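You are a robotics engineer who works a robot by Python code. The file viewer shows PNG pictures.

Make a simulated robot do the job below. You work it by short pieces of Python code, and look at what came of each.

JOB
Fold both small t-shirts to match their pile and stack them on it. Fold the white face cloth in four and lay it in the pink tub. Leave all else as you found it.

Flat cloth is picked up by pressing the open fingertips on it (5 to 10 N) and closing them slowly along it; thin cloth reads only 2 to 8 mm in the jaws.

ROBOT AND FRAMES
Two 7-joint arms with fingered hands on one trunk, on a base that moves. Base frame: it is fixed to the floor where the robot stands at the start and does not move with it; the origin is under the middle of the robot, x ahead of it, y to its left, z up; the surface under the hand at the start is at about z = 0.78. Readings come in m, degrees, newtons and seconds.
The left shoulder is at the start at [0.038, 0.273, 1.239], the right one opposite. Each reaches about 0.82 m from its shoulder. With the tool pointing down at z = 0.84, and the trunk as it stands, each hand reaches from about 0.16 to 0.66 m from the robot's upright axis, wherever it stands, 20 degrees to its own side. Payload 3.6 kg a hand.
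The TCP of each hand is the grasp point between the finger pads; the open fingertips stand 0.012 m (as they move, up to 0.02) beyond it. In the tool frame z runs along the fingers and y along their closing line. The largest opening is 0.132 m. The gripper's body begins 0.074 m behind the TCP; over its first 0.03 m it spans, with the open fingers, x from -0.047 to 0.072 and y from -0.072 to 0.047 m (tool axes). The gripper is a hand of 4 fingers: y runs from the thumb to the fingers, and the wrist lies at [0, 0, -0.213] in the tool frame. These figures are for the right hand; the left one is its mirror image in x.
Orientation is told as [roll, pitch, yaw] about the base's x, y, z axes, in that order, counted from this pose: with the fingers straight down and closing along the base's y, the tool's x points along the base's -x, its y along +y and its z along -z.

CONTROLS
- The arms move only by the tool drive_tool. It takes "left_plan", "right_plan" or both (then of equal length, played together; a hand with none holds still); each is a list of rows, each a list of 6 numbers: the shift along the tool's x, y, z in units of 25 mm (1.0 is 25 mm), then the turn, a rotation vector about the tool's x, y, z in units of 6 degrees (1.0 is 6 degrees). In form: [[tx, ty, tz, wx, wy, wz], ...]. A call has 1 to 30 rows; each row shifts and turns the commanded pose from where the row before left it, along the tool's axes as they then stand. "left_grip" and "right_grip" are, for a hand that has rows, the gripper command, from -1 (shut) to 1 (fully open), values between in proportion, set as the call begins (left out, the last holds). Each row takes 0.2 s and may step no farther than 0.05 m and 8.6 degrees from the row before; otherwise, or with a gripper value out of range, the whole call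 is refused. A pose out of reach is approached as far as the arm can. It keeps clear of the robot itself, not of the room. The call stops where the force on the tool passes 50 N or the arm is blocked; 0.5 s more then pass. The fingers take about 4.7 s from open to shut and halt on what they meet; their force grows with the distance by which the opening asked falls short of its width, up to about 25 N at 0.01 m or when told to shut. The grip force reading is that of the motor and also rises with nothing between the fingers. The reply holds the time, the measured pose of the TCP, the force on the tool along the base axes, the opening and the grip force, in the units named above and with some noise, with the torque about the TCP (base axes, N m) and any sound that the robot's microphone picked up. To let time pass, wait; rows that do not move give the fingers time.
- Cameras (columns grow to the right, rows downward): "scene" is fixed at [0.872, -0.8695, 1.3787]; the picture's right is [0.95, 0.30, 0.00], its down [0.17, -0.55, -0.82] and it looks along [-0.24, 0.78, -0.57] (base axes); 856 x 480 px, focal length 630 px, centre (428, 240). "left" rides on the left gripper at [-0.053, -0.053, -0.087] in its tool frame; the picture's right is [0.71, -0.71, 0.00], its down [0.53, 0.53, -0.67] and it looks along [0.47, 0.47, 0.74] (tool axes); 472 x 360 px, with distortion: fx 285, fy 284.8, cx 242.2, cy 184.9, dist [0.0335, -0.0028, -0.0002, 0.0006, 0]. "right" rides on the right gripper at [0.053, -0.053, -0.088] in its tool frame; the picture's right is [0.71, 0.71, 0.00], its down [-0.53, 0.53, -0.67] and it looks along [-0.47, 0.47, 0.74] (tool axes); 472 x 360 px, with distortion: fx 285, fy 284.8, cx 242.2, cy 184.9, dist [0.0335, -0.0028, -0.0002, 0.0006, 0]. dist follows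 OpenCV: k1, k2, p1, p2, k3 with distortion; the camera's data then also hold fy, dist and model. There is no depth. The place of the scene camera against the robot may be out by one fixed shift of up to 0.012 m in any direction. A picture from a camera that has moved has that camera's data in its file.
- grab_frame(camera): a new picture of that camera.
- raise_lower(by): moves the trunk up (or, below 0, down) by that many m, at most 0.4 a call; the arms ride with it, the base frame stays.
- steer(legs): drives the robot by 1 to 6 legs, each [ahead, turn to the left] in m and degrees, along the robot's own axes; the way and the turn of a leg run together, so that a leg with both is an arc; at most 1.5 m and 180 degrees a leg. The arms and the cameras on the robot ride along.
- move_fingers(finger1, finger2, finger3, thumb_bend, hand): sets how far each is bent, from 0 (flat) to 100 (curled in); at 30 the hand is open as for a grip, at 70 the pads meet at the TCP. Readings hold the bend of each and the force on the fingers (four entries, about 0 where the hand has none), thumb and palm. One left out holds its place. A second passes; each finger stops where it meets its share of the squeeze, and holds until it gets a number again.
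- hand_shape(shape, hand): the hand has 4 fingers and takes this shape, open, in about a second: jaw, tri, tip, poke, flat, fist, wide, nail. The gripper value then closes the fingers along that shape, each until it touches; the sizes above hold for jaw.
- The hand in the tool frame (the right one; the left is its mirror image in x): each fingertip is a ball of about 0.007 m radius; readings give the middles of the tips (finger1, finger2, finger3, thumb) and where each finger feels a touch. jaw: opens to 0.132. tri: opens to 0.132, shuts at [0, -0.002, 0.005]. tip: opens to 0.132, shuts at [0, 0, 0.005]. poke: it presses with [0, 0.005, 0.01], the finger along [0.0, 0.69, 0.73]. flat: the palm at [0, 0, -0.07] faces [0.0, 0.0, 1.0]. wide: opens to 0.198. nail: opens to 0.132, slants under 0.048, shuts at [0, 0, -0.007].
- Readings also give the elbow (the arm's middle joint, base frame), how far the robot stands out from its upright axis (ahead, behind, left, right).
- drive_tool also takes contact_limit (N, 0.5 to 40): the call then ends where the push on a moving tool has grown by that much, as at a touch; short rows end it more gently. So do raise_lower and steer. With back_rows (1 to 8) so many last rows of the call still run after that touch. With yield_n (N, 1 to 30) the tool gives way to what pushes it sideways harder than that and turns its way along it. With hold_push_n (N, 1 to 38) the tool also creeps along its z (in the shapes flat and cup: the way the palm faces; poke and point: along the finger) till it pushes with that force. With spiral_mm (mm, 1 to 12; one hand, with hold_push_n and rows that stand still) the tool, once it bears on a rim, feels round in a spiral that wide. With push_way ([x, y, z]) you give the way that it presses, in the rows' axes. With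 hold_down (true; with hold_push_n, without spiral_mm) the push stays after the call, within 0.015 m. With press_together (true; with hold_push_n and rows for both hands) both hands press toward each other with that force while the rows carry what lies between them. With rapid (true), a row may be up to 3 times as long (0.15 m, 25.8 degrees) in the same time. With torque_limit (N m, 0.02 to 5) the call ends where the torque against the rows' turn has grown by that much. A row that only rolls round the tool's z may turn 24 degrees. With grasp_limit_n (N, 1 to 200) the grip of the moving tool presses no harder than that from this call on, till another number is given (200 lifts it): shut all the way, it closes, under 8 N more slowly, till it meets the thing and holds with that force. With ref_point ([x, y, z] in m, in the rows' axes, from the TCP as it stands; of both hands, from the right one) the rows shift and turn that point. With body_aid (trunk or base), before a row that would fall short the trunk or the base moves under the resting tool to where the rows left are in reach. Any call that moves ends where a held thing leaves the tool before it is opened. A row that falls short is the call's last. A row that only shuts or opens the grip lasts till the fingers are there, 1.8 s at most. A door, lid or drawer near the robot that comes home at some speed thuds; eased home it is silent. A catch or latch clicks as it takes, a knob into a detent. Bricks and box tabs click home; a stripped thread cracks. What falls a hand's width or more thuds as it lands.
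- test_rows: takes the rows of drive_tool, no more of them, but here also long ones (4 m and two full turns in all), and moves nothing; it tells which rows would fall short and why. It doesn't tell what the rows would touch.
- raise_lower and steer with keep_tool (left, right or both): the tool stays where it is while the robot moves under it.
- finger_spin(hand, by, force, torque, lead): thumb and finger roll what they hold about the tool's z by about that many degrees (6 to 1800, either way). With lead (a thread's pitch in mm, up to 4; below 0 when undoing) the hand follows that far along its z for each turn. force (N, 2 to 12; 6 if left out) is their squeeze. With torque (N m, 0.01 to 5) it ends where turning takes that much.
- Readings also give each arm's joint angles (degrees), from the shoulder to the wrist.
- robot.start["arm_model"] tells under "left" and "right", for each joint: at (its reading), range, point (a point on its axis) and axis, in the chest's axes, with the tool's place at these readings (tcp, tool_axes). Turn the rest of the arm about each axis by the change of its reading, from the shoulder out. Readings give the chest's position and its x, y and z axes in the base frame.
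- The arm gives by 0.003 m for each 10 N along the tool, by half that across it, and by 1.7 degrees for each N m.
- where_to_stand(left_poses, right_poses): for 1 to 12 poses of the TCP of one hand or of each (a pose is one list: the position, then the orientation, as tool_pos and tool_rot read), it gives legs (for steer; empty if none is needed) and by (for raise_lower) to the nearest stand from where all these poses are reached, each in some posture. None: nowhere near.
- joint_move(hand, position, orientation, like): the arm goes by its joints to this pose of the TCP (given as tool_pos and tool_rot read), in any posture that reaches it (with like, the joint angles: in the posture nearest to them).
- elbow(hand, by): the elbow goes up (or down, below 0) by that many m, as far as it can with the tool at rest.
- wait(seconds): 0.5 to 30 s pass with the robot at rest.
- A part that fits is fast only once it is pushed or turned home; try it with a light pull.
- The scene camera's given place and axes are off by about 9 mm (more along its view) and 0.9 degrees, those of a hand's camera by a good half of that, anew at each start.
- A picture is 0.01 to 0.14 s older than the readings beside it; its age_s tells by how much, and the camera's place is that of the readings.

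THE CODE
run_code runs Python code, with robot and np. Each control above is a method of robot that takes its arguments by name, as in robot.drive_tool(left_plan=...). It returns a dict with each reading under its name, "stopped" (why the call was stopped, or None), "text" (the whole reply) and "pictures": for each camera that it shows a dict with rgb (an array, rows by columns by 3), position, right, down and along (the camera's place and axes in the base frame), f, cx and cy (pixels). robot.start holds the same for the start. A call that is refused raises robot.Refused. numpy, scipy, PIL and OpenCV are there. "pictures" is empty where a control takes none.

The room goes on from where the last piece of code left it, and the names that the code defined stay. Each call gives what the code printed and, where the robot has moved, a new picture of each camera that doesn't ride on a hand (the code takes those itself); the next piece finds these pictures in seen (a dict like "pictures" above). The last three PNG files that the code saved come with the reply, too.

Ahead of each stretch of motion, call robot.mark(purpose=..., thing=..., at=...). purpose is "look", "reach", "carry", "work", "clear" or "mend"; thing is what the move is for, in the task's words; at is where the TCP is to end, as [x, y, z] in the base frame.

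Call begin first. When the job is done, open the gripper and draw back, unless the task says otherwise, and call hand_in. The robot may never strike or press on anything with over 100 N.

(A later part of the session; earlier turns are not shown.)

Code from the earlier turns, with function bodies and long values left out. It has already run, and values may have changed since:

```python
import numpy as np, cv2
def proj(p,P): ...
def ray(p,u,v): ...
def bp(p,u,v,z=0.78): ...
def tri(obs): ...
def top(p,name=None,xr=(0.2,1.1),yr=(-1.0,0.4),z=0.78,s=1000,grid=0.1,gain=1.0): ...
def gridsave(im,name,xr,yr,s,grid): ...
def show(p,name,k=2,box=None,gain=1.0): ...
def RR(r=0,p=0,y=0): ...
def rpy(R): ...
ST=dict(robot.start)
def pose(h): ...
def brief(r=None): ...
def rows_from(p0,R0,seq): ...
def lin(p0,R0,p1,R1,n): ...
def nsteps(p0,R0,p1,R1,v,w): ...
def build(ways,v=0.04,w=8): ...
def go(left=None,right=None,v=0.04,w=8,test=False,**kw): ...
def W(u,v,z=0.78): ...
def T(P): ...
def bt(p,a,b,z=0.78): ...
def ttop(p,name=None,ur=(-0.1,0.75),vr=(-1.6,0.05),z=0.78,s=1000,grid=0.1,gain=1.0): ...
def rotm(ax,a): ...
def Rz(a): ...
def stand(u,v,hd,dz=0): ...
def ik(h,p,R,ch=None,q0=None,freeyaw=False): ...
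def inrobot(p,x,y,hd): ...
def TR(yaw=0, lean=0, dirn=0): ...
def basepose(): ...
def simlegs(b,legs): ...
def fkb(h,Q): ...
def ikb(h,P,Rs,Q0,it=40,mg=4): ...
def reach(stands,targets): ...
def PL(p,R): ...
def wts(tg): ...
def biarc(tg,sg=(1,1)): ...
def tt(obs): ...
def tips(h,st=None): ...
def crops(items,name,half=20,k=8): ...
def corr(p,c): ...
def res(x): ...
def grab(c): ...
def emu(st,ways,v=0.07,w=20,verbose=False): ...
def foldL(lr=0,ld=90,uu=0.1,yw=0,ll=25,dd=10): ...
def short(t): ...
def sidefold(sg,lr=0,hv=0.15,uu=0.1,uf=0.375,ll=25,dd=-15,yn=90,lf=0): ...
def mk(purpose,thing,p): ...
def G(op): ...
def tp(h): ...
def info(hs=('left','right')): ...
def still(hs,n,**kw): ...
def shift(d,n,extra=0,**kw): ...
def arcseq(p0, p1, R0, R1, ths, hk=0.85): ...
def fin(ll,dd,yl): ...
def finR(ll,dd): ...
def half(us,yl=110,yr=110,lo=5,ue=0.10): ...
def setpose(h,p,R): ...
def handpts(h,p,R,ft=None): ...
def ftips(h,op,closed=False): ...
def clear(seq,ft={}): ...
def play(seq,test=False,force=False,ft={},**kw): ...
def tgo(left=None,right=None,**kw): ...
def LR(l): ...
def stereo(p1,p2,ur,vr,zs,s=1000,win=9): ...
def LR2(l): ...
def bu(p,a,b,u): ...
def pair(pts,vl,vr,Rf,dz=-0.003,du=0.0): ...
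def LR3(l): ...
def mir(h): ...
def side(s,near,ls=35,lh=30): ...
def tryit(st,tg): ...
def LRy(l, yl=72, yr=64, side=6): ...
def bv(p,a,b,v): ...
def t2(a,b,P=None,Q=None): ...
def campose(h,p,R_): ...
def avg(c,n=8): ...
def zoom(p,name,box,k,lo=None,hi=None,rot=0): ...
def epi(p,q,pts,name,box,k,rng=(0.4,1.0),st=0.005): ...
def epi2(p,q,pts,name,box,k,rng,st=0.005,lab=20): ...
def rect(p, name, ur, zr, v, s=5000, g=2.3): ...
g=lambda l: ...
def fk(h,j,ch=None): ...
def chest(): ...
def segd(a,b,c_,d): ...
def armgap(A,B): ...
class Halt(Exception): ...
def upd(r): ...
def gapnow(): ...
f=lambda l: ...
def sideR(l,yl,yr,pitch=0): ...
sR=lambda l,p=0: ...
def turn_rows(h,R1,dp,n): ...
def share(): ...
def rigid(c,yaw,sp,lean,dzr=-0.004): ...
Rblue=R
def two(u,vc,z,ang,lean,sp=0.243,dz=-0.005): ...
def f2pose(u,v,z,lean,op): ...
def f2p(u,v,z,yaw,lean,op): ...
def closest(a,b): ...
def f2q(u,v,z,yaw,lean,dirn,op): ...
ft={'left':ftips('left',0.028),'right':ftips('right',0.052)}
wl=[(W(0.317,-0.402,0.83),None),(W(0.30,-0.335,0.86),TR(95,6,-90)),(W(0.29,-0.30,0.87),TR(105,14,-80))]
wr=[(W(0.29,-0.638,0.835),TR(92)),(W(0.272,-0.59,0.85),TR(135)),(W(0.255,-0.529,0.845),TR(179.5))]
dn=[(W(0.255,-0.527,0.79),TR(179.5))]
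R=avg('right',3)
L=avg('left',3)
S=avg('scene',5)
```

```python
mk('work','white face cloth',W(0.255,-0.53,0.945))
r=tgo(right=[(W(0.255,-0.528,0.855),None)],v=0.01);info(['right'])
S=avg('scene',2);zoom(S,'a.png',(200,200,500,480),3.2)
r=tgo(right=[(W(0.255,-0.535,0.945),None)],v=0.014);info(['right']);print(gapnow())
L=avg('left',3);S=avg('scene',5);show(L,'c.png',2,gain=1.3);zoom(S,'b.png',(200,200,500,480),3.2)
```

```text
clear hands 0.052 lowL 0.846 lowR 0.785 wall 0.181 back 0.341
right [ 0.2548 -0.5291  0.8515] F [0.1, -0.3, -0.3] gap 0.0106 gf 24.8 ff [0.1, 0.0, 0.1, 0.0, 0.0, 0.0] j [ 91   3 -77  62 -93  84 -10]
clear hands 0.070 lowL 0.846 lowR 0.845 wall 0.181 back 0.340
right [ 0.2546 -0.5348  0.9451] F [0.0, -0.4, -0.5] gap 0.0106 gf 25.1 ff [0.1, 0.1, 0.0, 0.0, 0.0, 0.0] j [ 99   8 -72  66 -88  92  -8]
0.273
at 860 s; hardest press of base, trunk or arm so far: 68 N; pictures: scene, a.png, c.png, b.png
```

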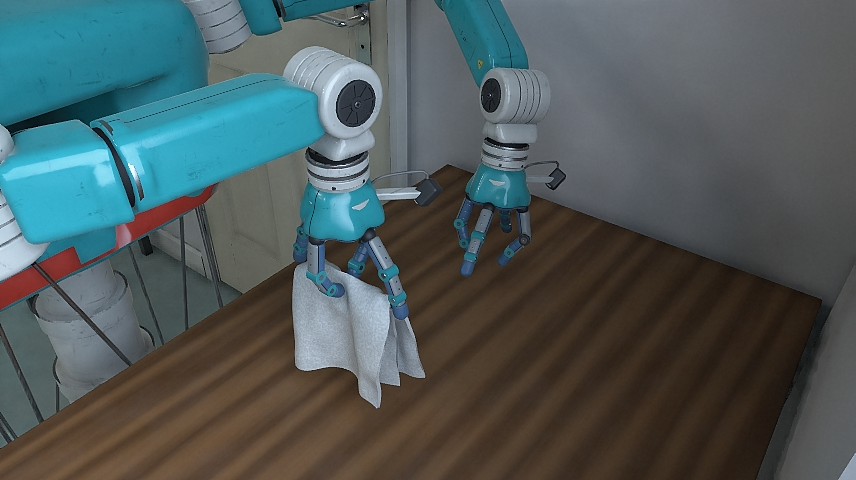

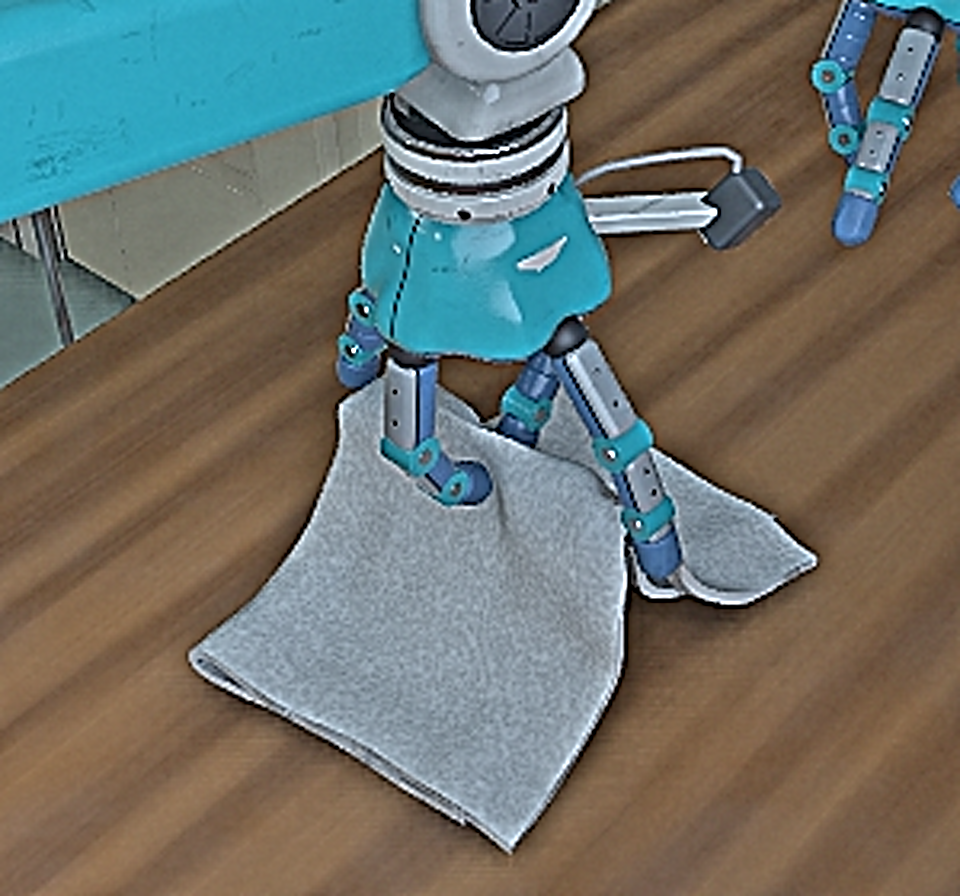

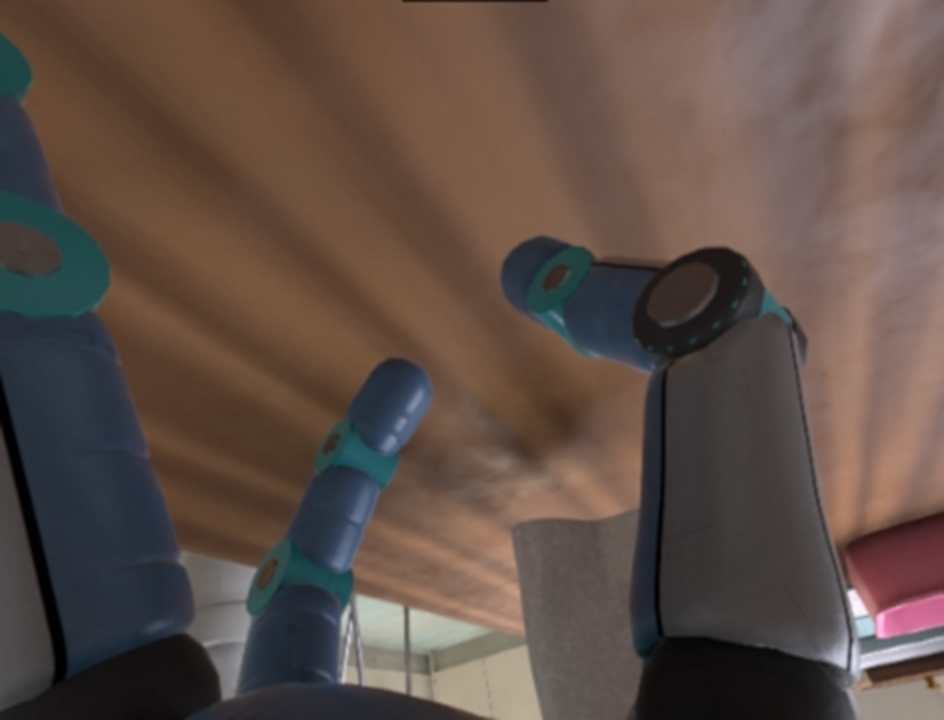

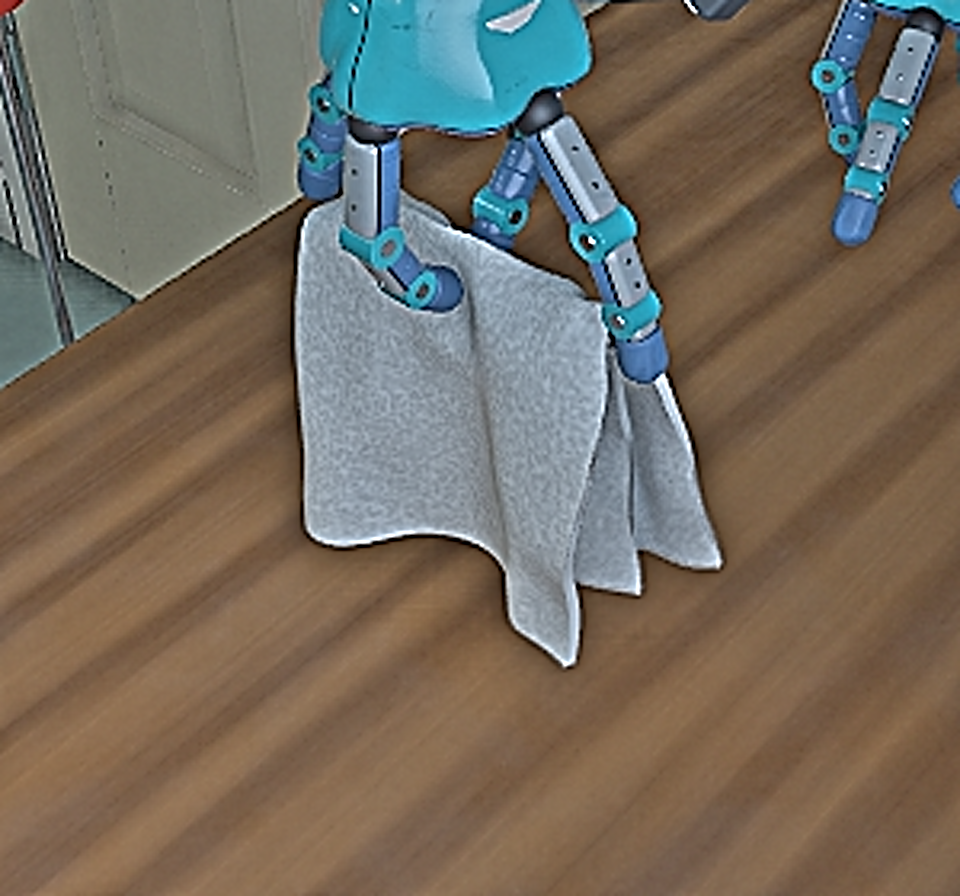

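```python
print([bt(S,a,b,0.82) for a,b in [(378,408),(400,386),(425,378),(297,368)]])
mk('carry','white face cloth',W(0.44,-1.035,0.86))
wr=[(W(0.30,-0.68,0.985),TR(150,8,30)),(W(0.39,-0.87,1.0),TR(115,22,10)),(W(0.465,-1.035,0.995),TR(90,35,0))]
nx=[(W(0.50,-1.035,0.94),TR(90,45,0)),(W(0.535,-1.035,0.905),TR(90,50,0)),(W(0.49,-1.035,0.885),TR(90,40,0)),(W(0.44,-1.035,0.86),TR(90,22,0))]
print(go(right=wr+nx,v=0.03,w=7,test=True)['text'].split('\n')[0])
r=tgo(right=wr,v=0.025,w=6);info(['right'])
R=avg('right',4);show(R,'b.png',2);L=avg('left',3);show(L,'c.png',2,gain=1.3)
```

```text
[array([ 0.3212, -0.5683,  0.82  ]), array([ 0.3199, -0.5287,  0.82  ]), array([ 0.3351, -0.5013,  0.82  ]), array([ 0.2057, -0.5826,  0.82  ])]
clear hands 0.129 lowL 0.846 lowR 0.844 wall 0.181 back 0.139
every row is in reach
right fingertips at the last pose, as now bent (base frame): [[0.608, -0.987, 0.856], [0.622, -0.912, 0.851], [0.66, -0.846, 0.856], [0.637, -0.918, 0.858]]
every row is in reach
clear hands 0.128 lowL 0.846 lowR 0.936 wall 0.181 back 0.197
right [ 0.4669 -1.0342  0.995 ] F [-2.2, 0.9, -1.9] gap 0.0099 gf 24.8 ff [0.1, 0.0, 0.1, 0.0, 0.0, 0.1] j [  73   75  -61   88 -106   65   37]
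at 867 s; hardest press of base, trunk or arm so far: 68 N; pictures: scene, b.png, c.png
```

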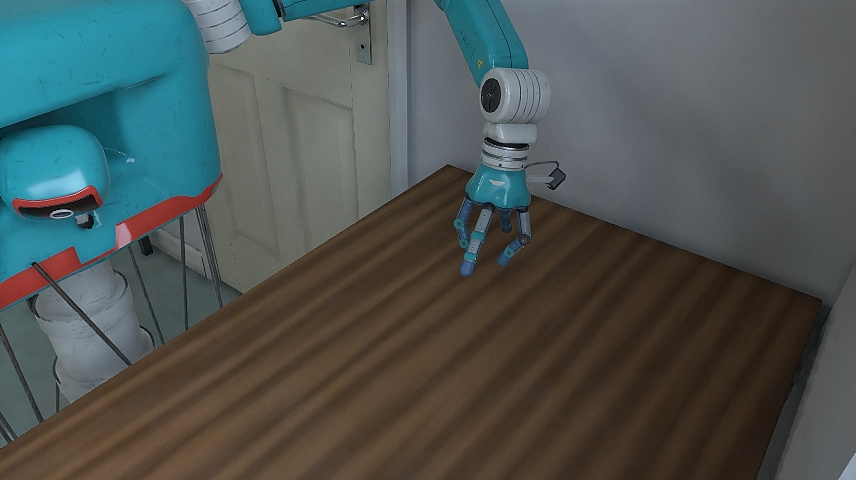

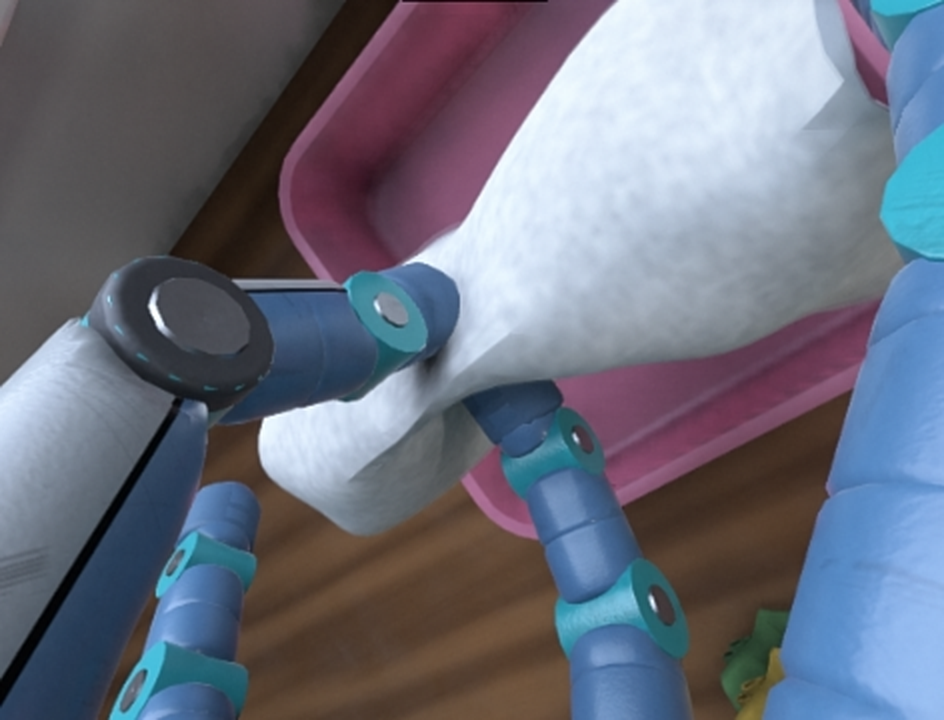

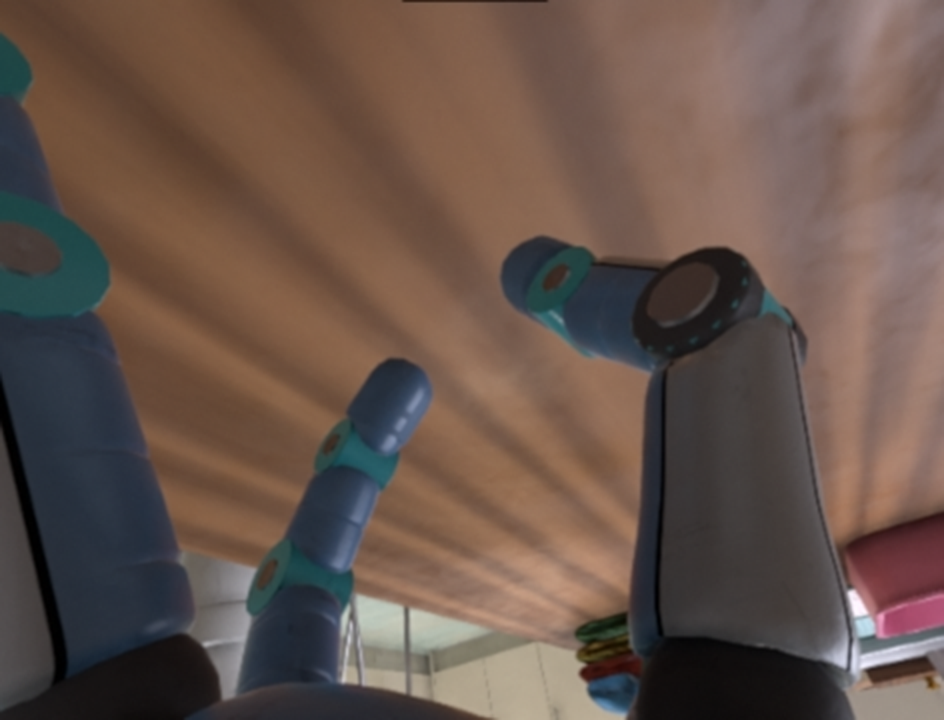

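```python
Rtub=R
def rimfit(obs):
    from scipy.optimize import least_squares
    def sd(P,x):
        cu,cv,a,b,ang,z,rr=x;c,s=np.cos(np.radians(ang)),np.sin(np.radians(ang))
        du,dv=P[0]-cu,P[1]-cv;q=np.abs([c*du+s*dv,-s*du+c*dv])-np.array([a-rr,b-rr])
        return np.linalg.norm(np.maximum(q,0))+min(q.max(),0)-rr
    def res(x): return [sd(T(bp(p,a,b,x[5])),x) for p,a,b in obs]
    o=least_squares(res,[0.495,-1.035,0.115,0.115,0,0.85,0.03]);return o.x,np.round(o.fun,3)
obs=[(Rtub,a/2,b/2) for a,b in [(378,2),(330,85),(290,152),(280,205),(295,248),(318,280),(465,485),(495,522),(530,540),(625,505),(740,448),(850,392)]]
obs+=[(Rblue,a/2,b/2) for a,b in [(65,458),(100,420),(140,413),(185,423),(300,470),(400,513),(413,530),(400,548),(340,585),(295,611),(255,614),(200,605),(120,583),(52,562)]]
x,e=rimfit(obs);print(x.round(3),e)
ttop(Rtub,'a.png',ur=(0.33,0.68),vr=(-1.21,-0.86),z=x[5],s=2400,grid=0.025)
ttop(Rblue,'b.png',ur=(0.33,0.68),vr=(-1.21,-0.86),z=x[5],s=2400,grid=0.025)
print('floor corner',bt(Rtub,372/2,195/2,0.784),'floor near',bt(Rtub,600/2,455/2,0.784),bt(Rtub,700/2,400/2,0.784),'floor far',bt(Rtub,470/2,85/2,0.784))
```

```text
[ 0.498 -1.026  0.115  0.117 -0.04   0.847  0.041] [ 0.005 -0.    -0.003 -0.     0.    -0.    -0.002  0.001  0.003 -0.
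 -0.001 -0.002 -0.     0.     0.    -0.001  0.     0.    -0.    -0.001
  0.001  0.002 -0.001  0.005  0.001 -0.006]
floor corner [ 0.5932 -0.9297  0.784 ] floor near [ 0.3945 -0.9523  0.784 ] [ 0.3943 -1.0145  0.784 ] floor far [ 0.5941 -1.0133  0.784 ]
at 867 s; hardest press of base, trunk or arm so far: 68 N; pictures: a.png, b.png
```

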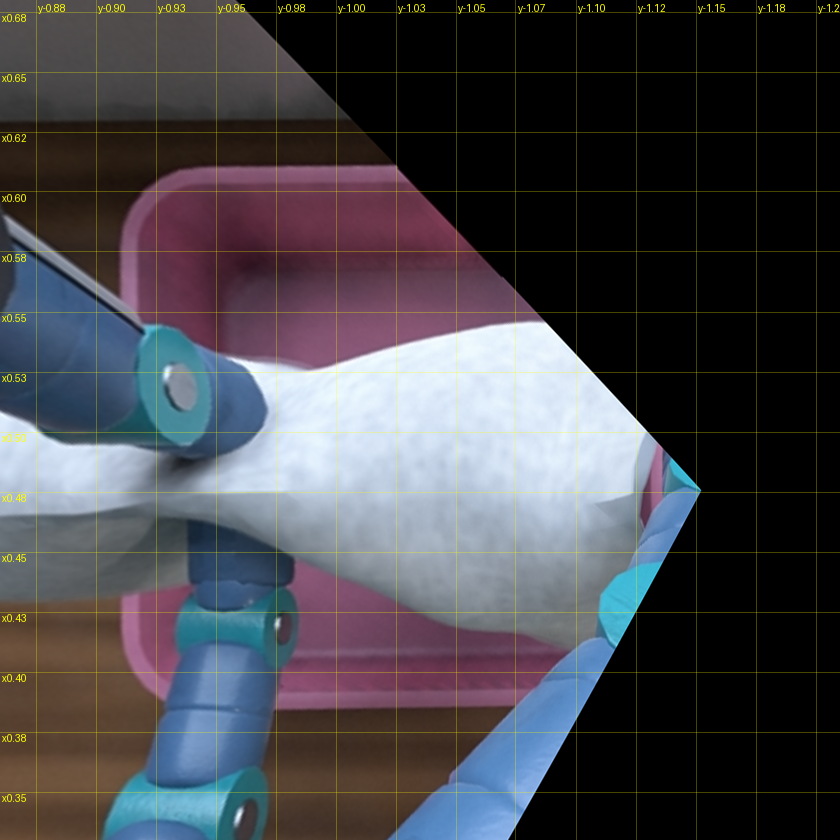

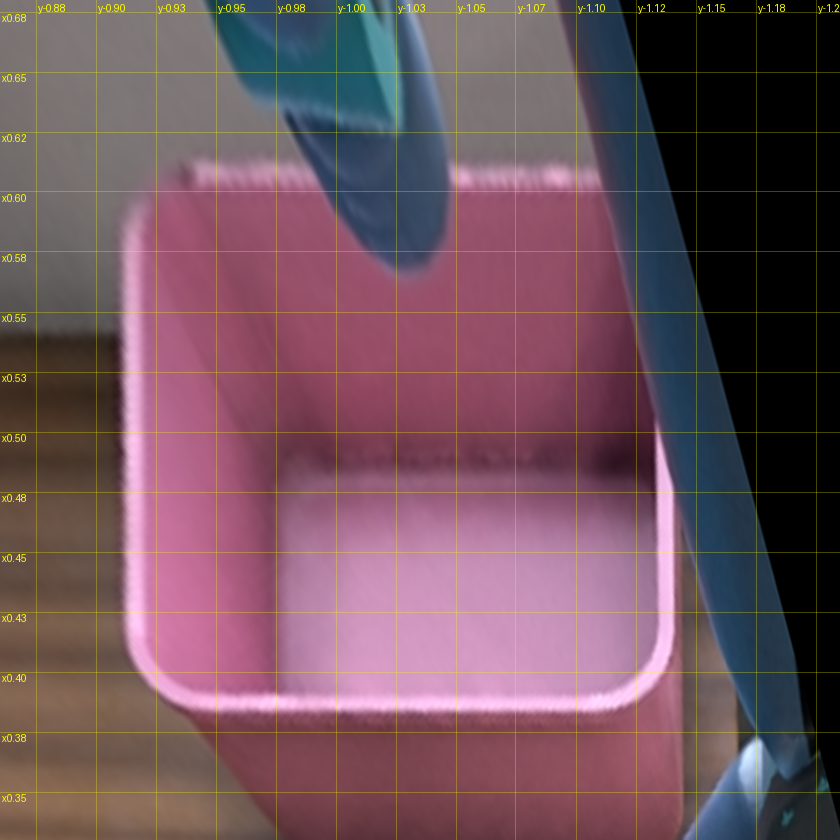

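```python
wr=[(W(0.475,-1.026,0.965),TR(90,48,0)),(W(0.50,-1.024,0.925),TR(90,56,0))]
r=tgo(right=wr,v=0.014,w=4);info(['right'])
R=avg('right',4);show(R,'b.png',2)
ttop(R,'a.png',ur=(0.33,0.68),vr=(-1.21,-0.86),z=0.847,s=2400,grid=0.025);print(T(R['position']))
```

```text
clear hands 0.576 lowL 0.846 lowR 0.894 wall 0.181 back 0.177
right [ 0.5   -1.023  0.925] F [-2.7, 1.7, -2.7] gap 0.0096 gf 25.0 ff [0.0, 0.0, 0.0, 0.1, 0.1, 0.0] j [  58   71  -62   93 -143   42   63]
[ 0.46233781 -1.0717749   0.99954242]
at 870 s; hardest press of base, trunk or arm so far: 68 N; pictures: scene, b.png, a.png
```

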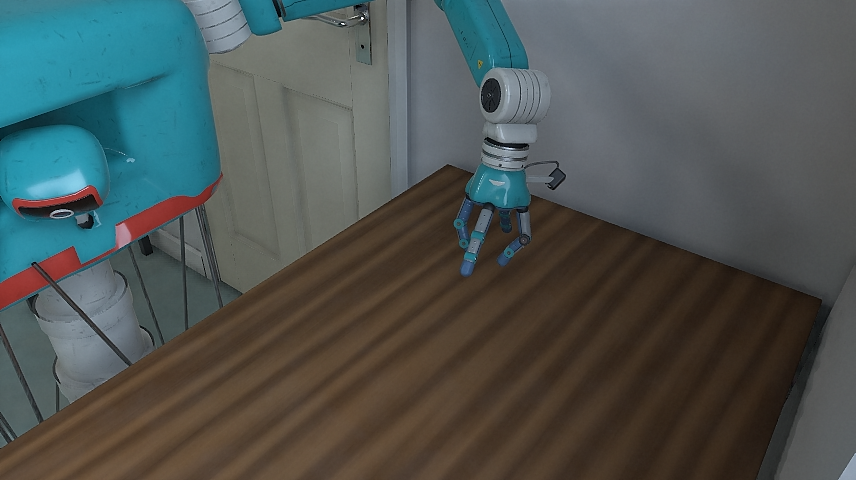

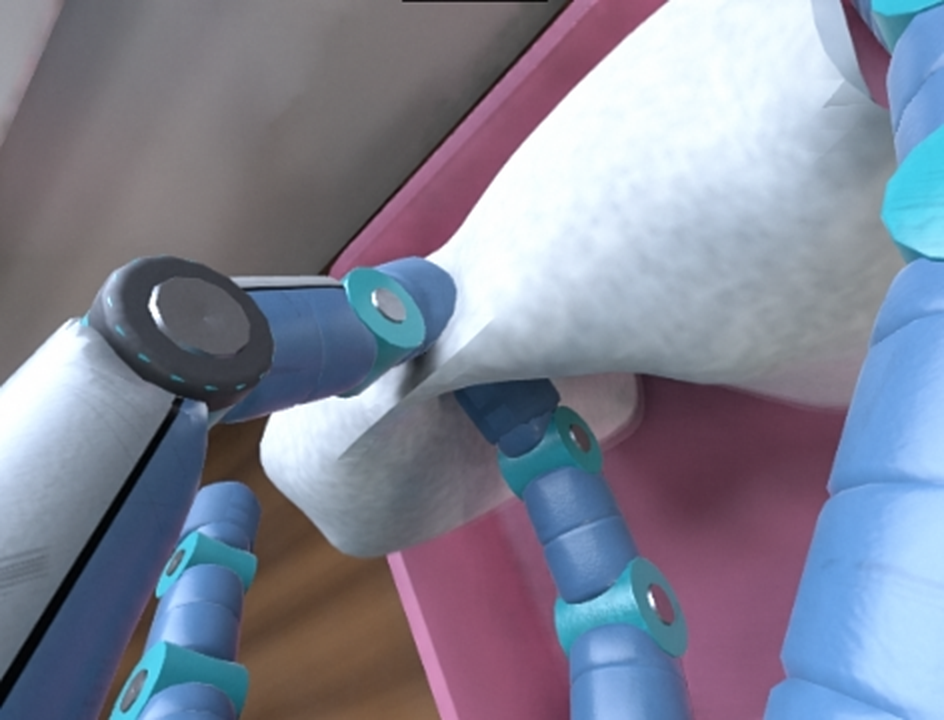

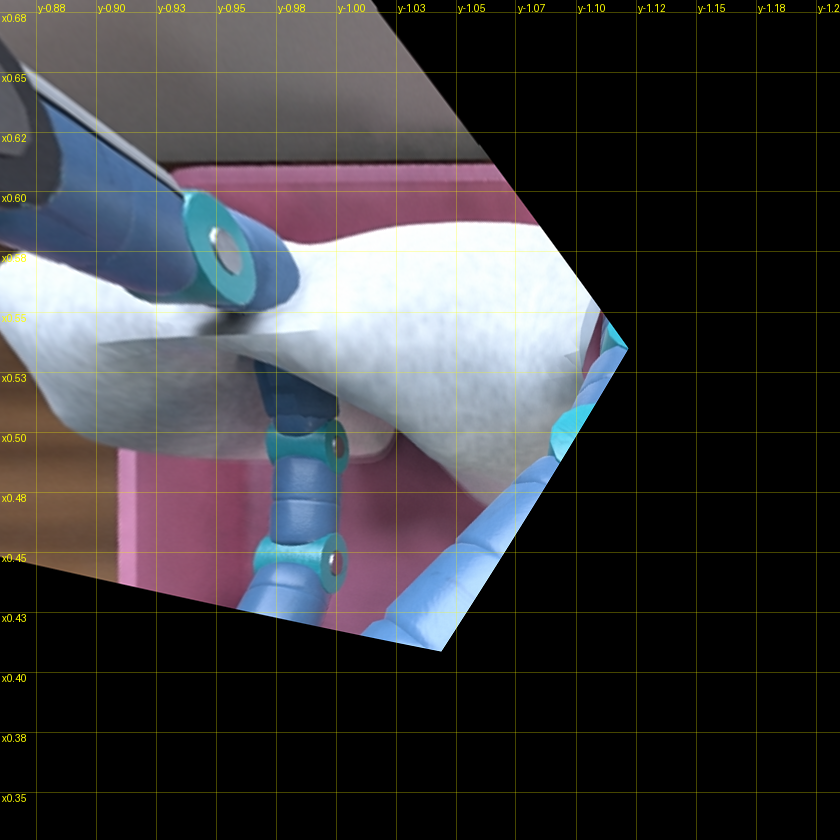

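```python
for l in (24,27,30,33):
    wr=[(W(0.53,-1.024,0.935),TR(90,42,0)),(W(0.56,-1.024,0.932),TR(90,l,0))]
    t=go(right=wr,v=0.012,w=4,test=True)['text']
    if 'every row' in t: break
print(l)
r=go(right=wr,v=0.012,w=4);info(['right'])
R=avg('right',4);show(R,'b.png',2)
ttop(R,'a.png',ur=(0.33,0.68),vr=(-1.21,-0.86),z=0.79,s=2400,grid=0.025);print(T(R['position']))
```

```text
clear hands 0.577 lowL 0.846 lowR 0.896 wall 0.181 back 0.093
every row is in reach
right fingertips at the last pose, as now bent (base frame): [[0.722, -1.019, 0.929], [0.738, -0.945, 0.927], [0.773, -0.878, 0.929], [0.753, -0.951, 0.93]]
24
right [ 0.5601 -1.0236  0.9331] F [-1.6, 0.4, -1.6] gap 0.009 gf 24.8 ff [0.0, 0.0, 0.1, 0.1, 0.0, 0.0] j [ 82  44 -65  30 -97  68   7]
[ 0.56757856 -1.07255161  1.0158748 ]
at 874 s; hardest press of base, trunk or arm so far: 68 N; pictures: scene, b.png, a.png
```

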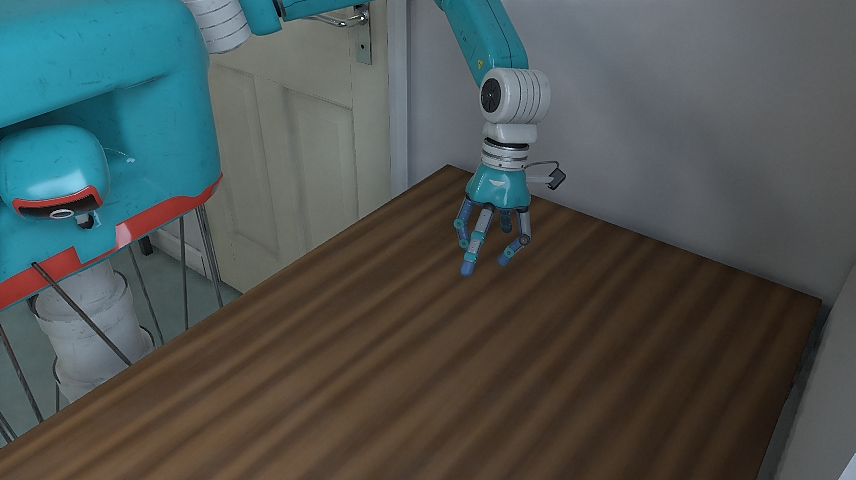

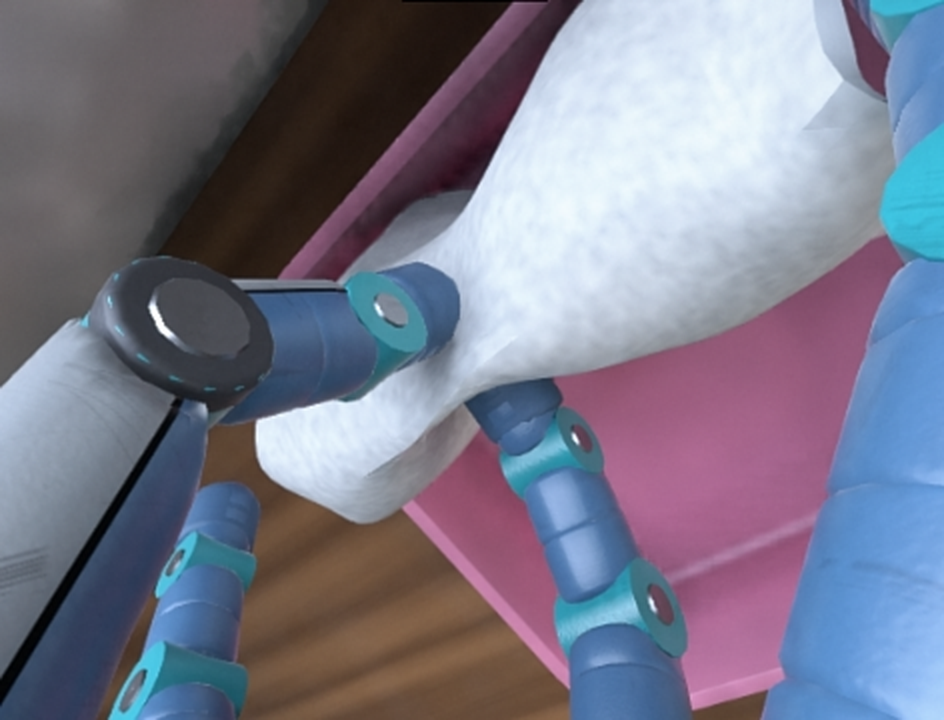

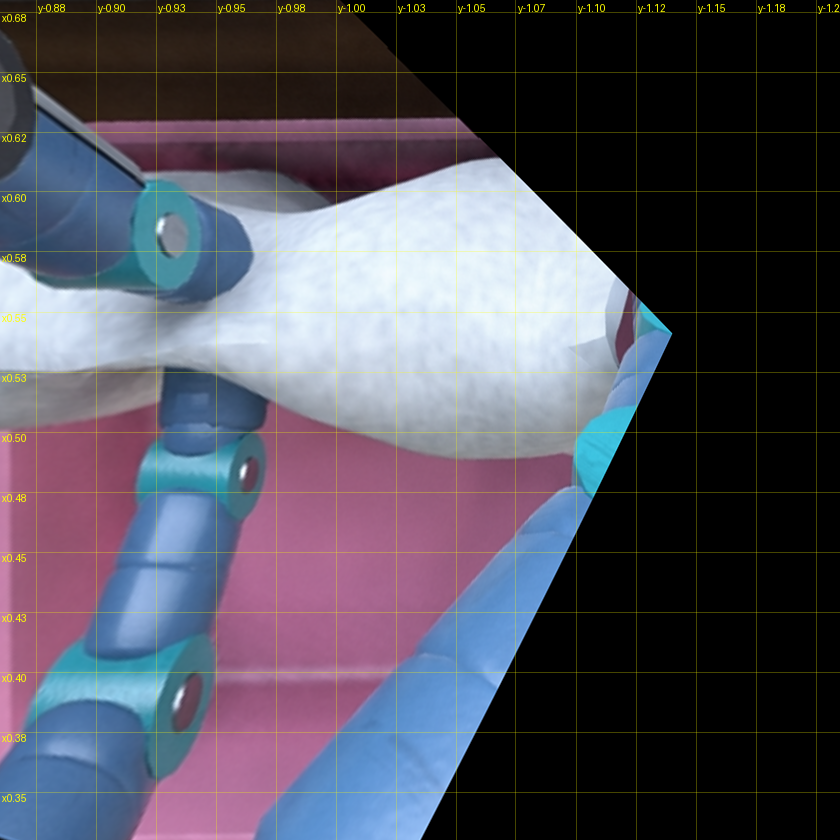

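```python
wr=[(W(0.553,-1.024,0.917),TR(90,25,0)),(W(0.525,-1.024,0.909),TR(90,27,0)),(W(0.495,-1.024,0.898),TR(90,30,0))]
r=tgo(right=wr,v=0.009,w=4);info(['right'])
R=avg('right',4);show(R,'b.png',2)
ttop(R,'a.png',ur=(0.33,0.68),vr=(-1.21,-0.86),z=0.79,s=2400,grid=0.025);print(T(R['position']))
```

```text
clear hands 0.576 lowL 0.846 lowR 0.882 wall 0.182 back 0.094
right [ 0.4952 -1.0257  0.8979] F [-1.9, 0.6, -1.7] gap 0.009 gf 24.5 ff [0.0, 0.0, 0.1, 0.1, 0.1, 0.1] j [  71   65  -69   75 -106   58   33]
[ 0.49376907 -1.0739861   0.98152516]
at 877 s; hardest press of base, trunk or arm so far: 68 N; pictures: scene, b.png, a.png
```

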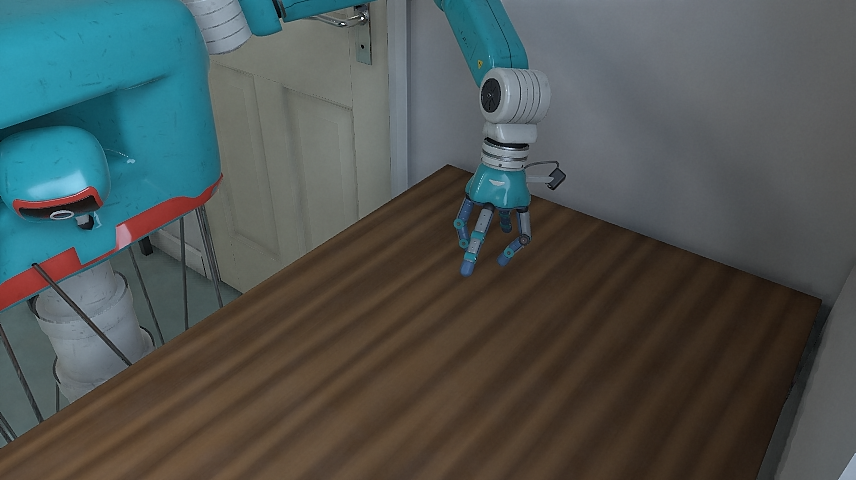

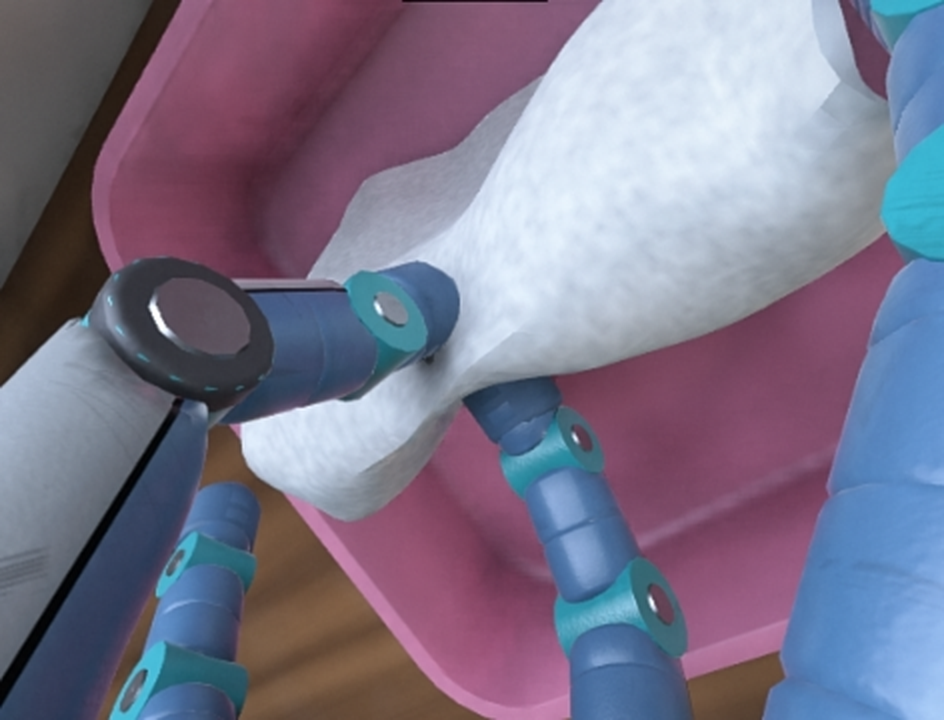

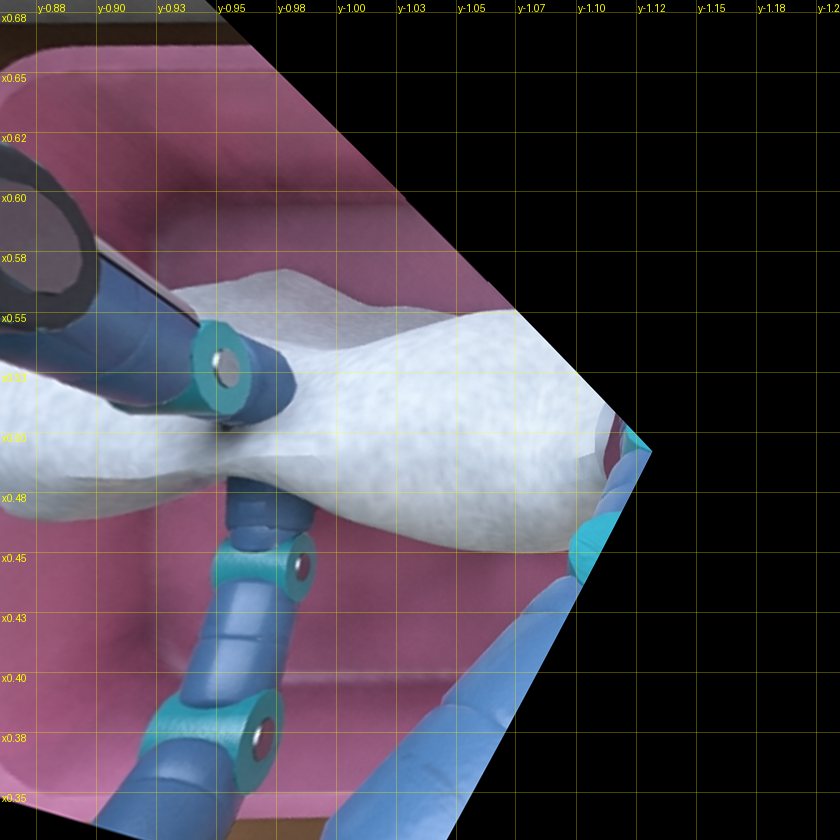

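```python
def tubclear(p,R_,op,closed):
    P,rr=handpts('right',p,R_,ftips('right',op,closed));Q=np.array([T(x) for x in P])
    q=np.abs(Q[:,:2]-[0.497,-1.026])-np.array([0.113-0.04,0.115-0.04]);sd=np.linalg.norm(np.maximum(q,0),axis=1)+np.minimum(q.max(1),0)-0.04
    dh=np.maximum(np.abs(sd+0.0035)-0.0035,0);d=np.hypot(dh,np.maximum(Q[:,2]-0.847,0))-rr
    return round(d.min(),4),int(d.argmin())
wr=[(W(0.478,-1.025,0.876),TR(90,31,0)),(W(0.463,-1.026,0.848),TR(90,32,0))]
print(tubclear(*wr[-1],0.01,True),tubclear(*wr[-1],0.03,False))
r=tgo(right=wr,v=0.008,w=4);info(['right'])
R=avg('right',4);show(R,'b.png',2)
ttop(R,'a.png',ur=(0.33,0.68),vr=(-1.21,-0.86),z=0.795,s=2400,grid=0.025);print(T(R['position']))
```

```text
(np.float64(0.009), 12) (np.float64(0.0066), 12)
clear hands 0.572 lowL 0.846 lowR 0.831 wall 0.181 back 0.164
right [ 0.463  -1.0254  0.8478] F [-1.9, 0.6, -1.6] gap 0.0093 gf 25.1 ff [0.0, 0.1, 0.0, 0.0, 0.0, 0.0] j [  64   68  -70   84 -114   51   43]
[ 0.45893439 -1.07433661  0.93113942]
at 879 s; hardest press of base, trunk or arm so far: 68 N; pictures: scene, b.png, a.png
```

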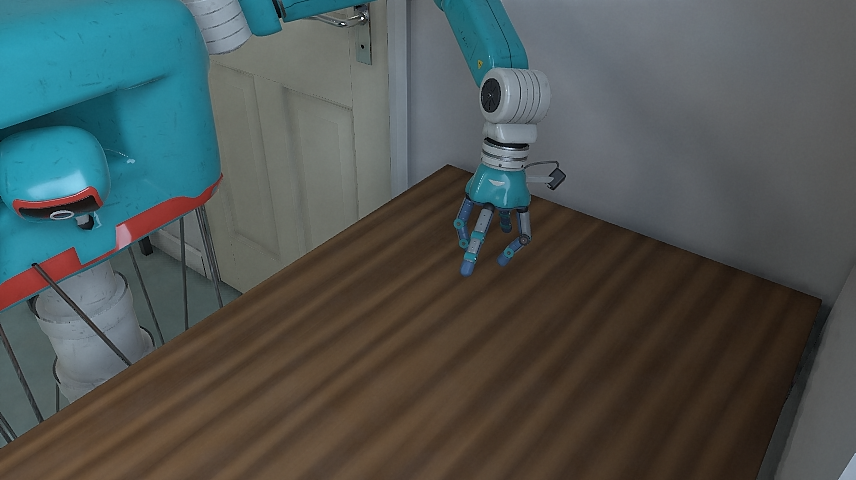

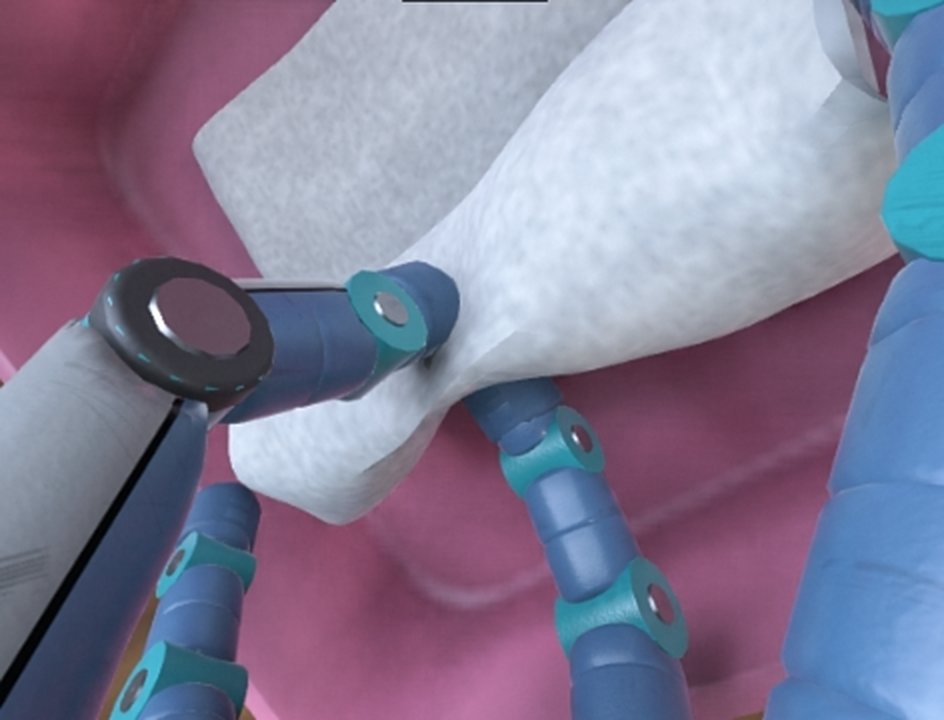

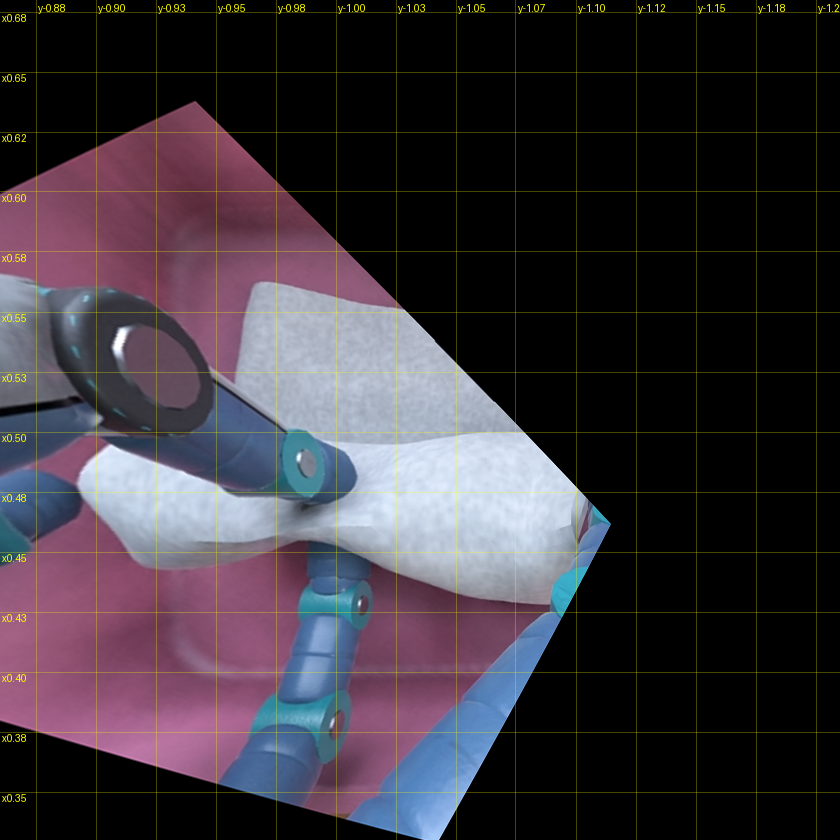

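```python
mk('clear','white face cloth',W(0.43,-1.04,0.95))
ft={'right':ftips('right',0.032)}
r=still(['right'],5,right_grip=G(0.032));info(['right'])
R=avg('right',2);show(R,'c.png',2)
wr=[(W(0.452,-1.026,0.868),TR(90,34,0)),(W(0.44,-1.026,0.895),TR(90,36,0))]
print([tubclear(*w_,0.032,False) for w_ in wr])
r=tgo(right=wr,v=0.01,w=4,ft=ft);info(['right'])
R=avg('right',4);show(R,'b.png',2)
```

```text
right [ 0.4632 -1.0251  0.8482] F [-1.8, 0.7, -1.5] gap 0.0342 gf 0.0 ff [0.0, 0.0, 0.0, 0.0, 0.1, 0.0] j [  64   68  -70   84 -114   51   43]
[(np.float64(0.0084), 13), (np.float64(0.0302), 14)]
clear hands 0.543 lowL 0.846 lowR 0.827 wall 0.181 back 0.192
right [ 0.4392 -1.0254  0.8942] F [-2.0, 0.8, -1.7] gap 0.0342 gf 0.0 ff [0.0, 0.1, 0.0, 0.1, 0.1, 0.0] j [  64   76  -68   97 -118   53   50]
at 883 s; hardest press of base, trunk or arm so far: 68 N; pictures: scene, c.png, b.png
```

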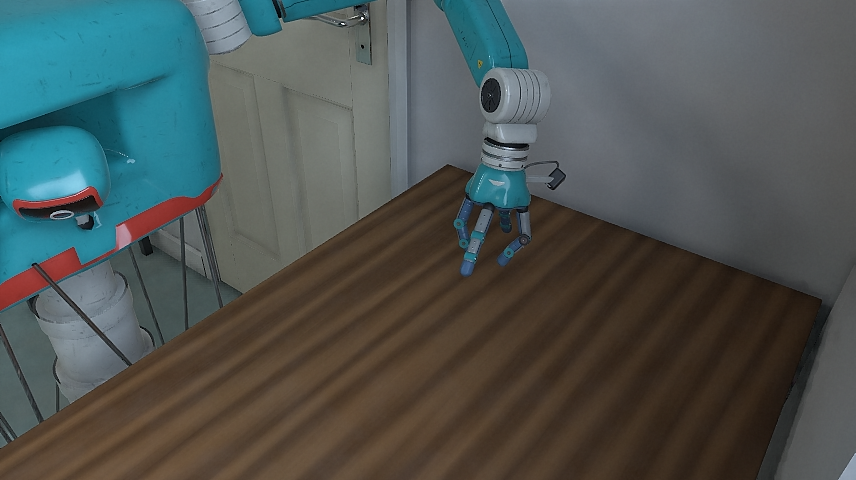

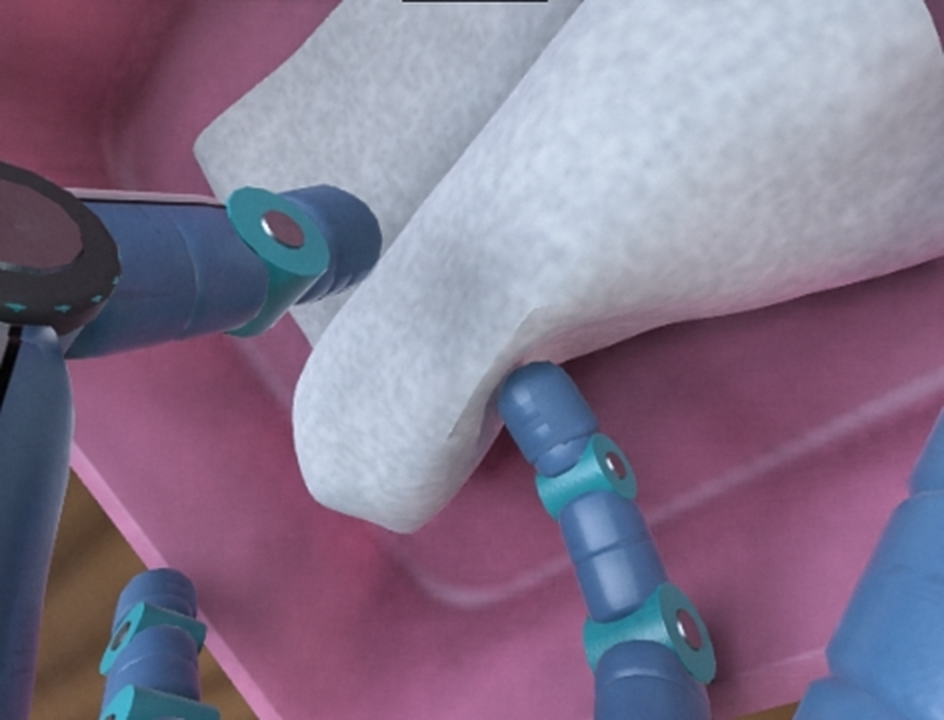

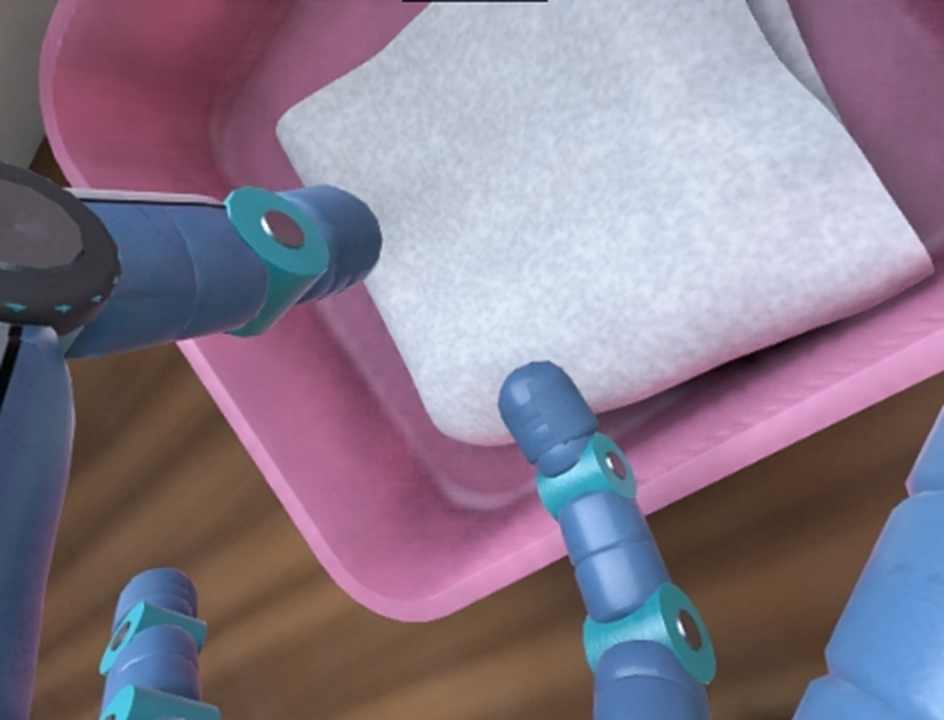

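```python
mk('clear','white face cloth',W(0.46,-1.09,0.98))
r=tgo(right=[(W(0.46,-1.09,0.98),TR(75,38,0))],v=0.022,w=5,ft=ft);info(['right'])
R=avg('right',6);show(R,'b.png',2)
ttop(R,'a.png',ur=(0.36,0.64),vr=(-1.17,-0.89),z=0.80,s=3200,grid=0.025);print(T(R['position']))
```

```text
clear hands 0.547 lowL 0.846 lowR 0.875 wall 0.181 back 0.201
right [ 0.4594 -1.0908  0.9797] F [-2.2, 0.9, -1.9] gap 0.0342 gf 0.0 ff [0.0, 0.0, 0.1, 0.1, 0.1, 0.1] j [  68   82  -63   88 -103   55   47]
[ 0.4353893  -1.14845472  1.05350776]
at 884 s; hardest press of base, trunk or arm so far: 68 N; pictures: scene, b.png, a.png
```

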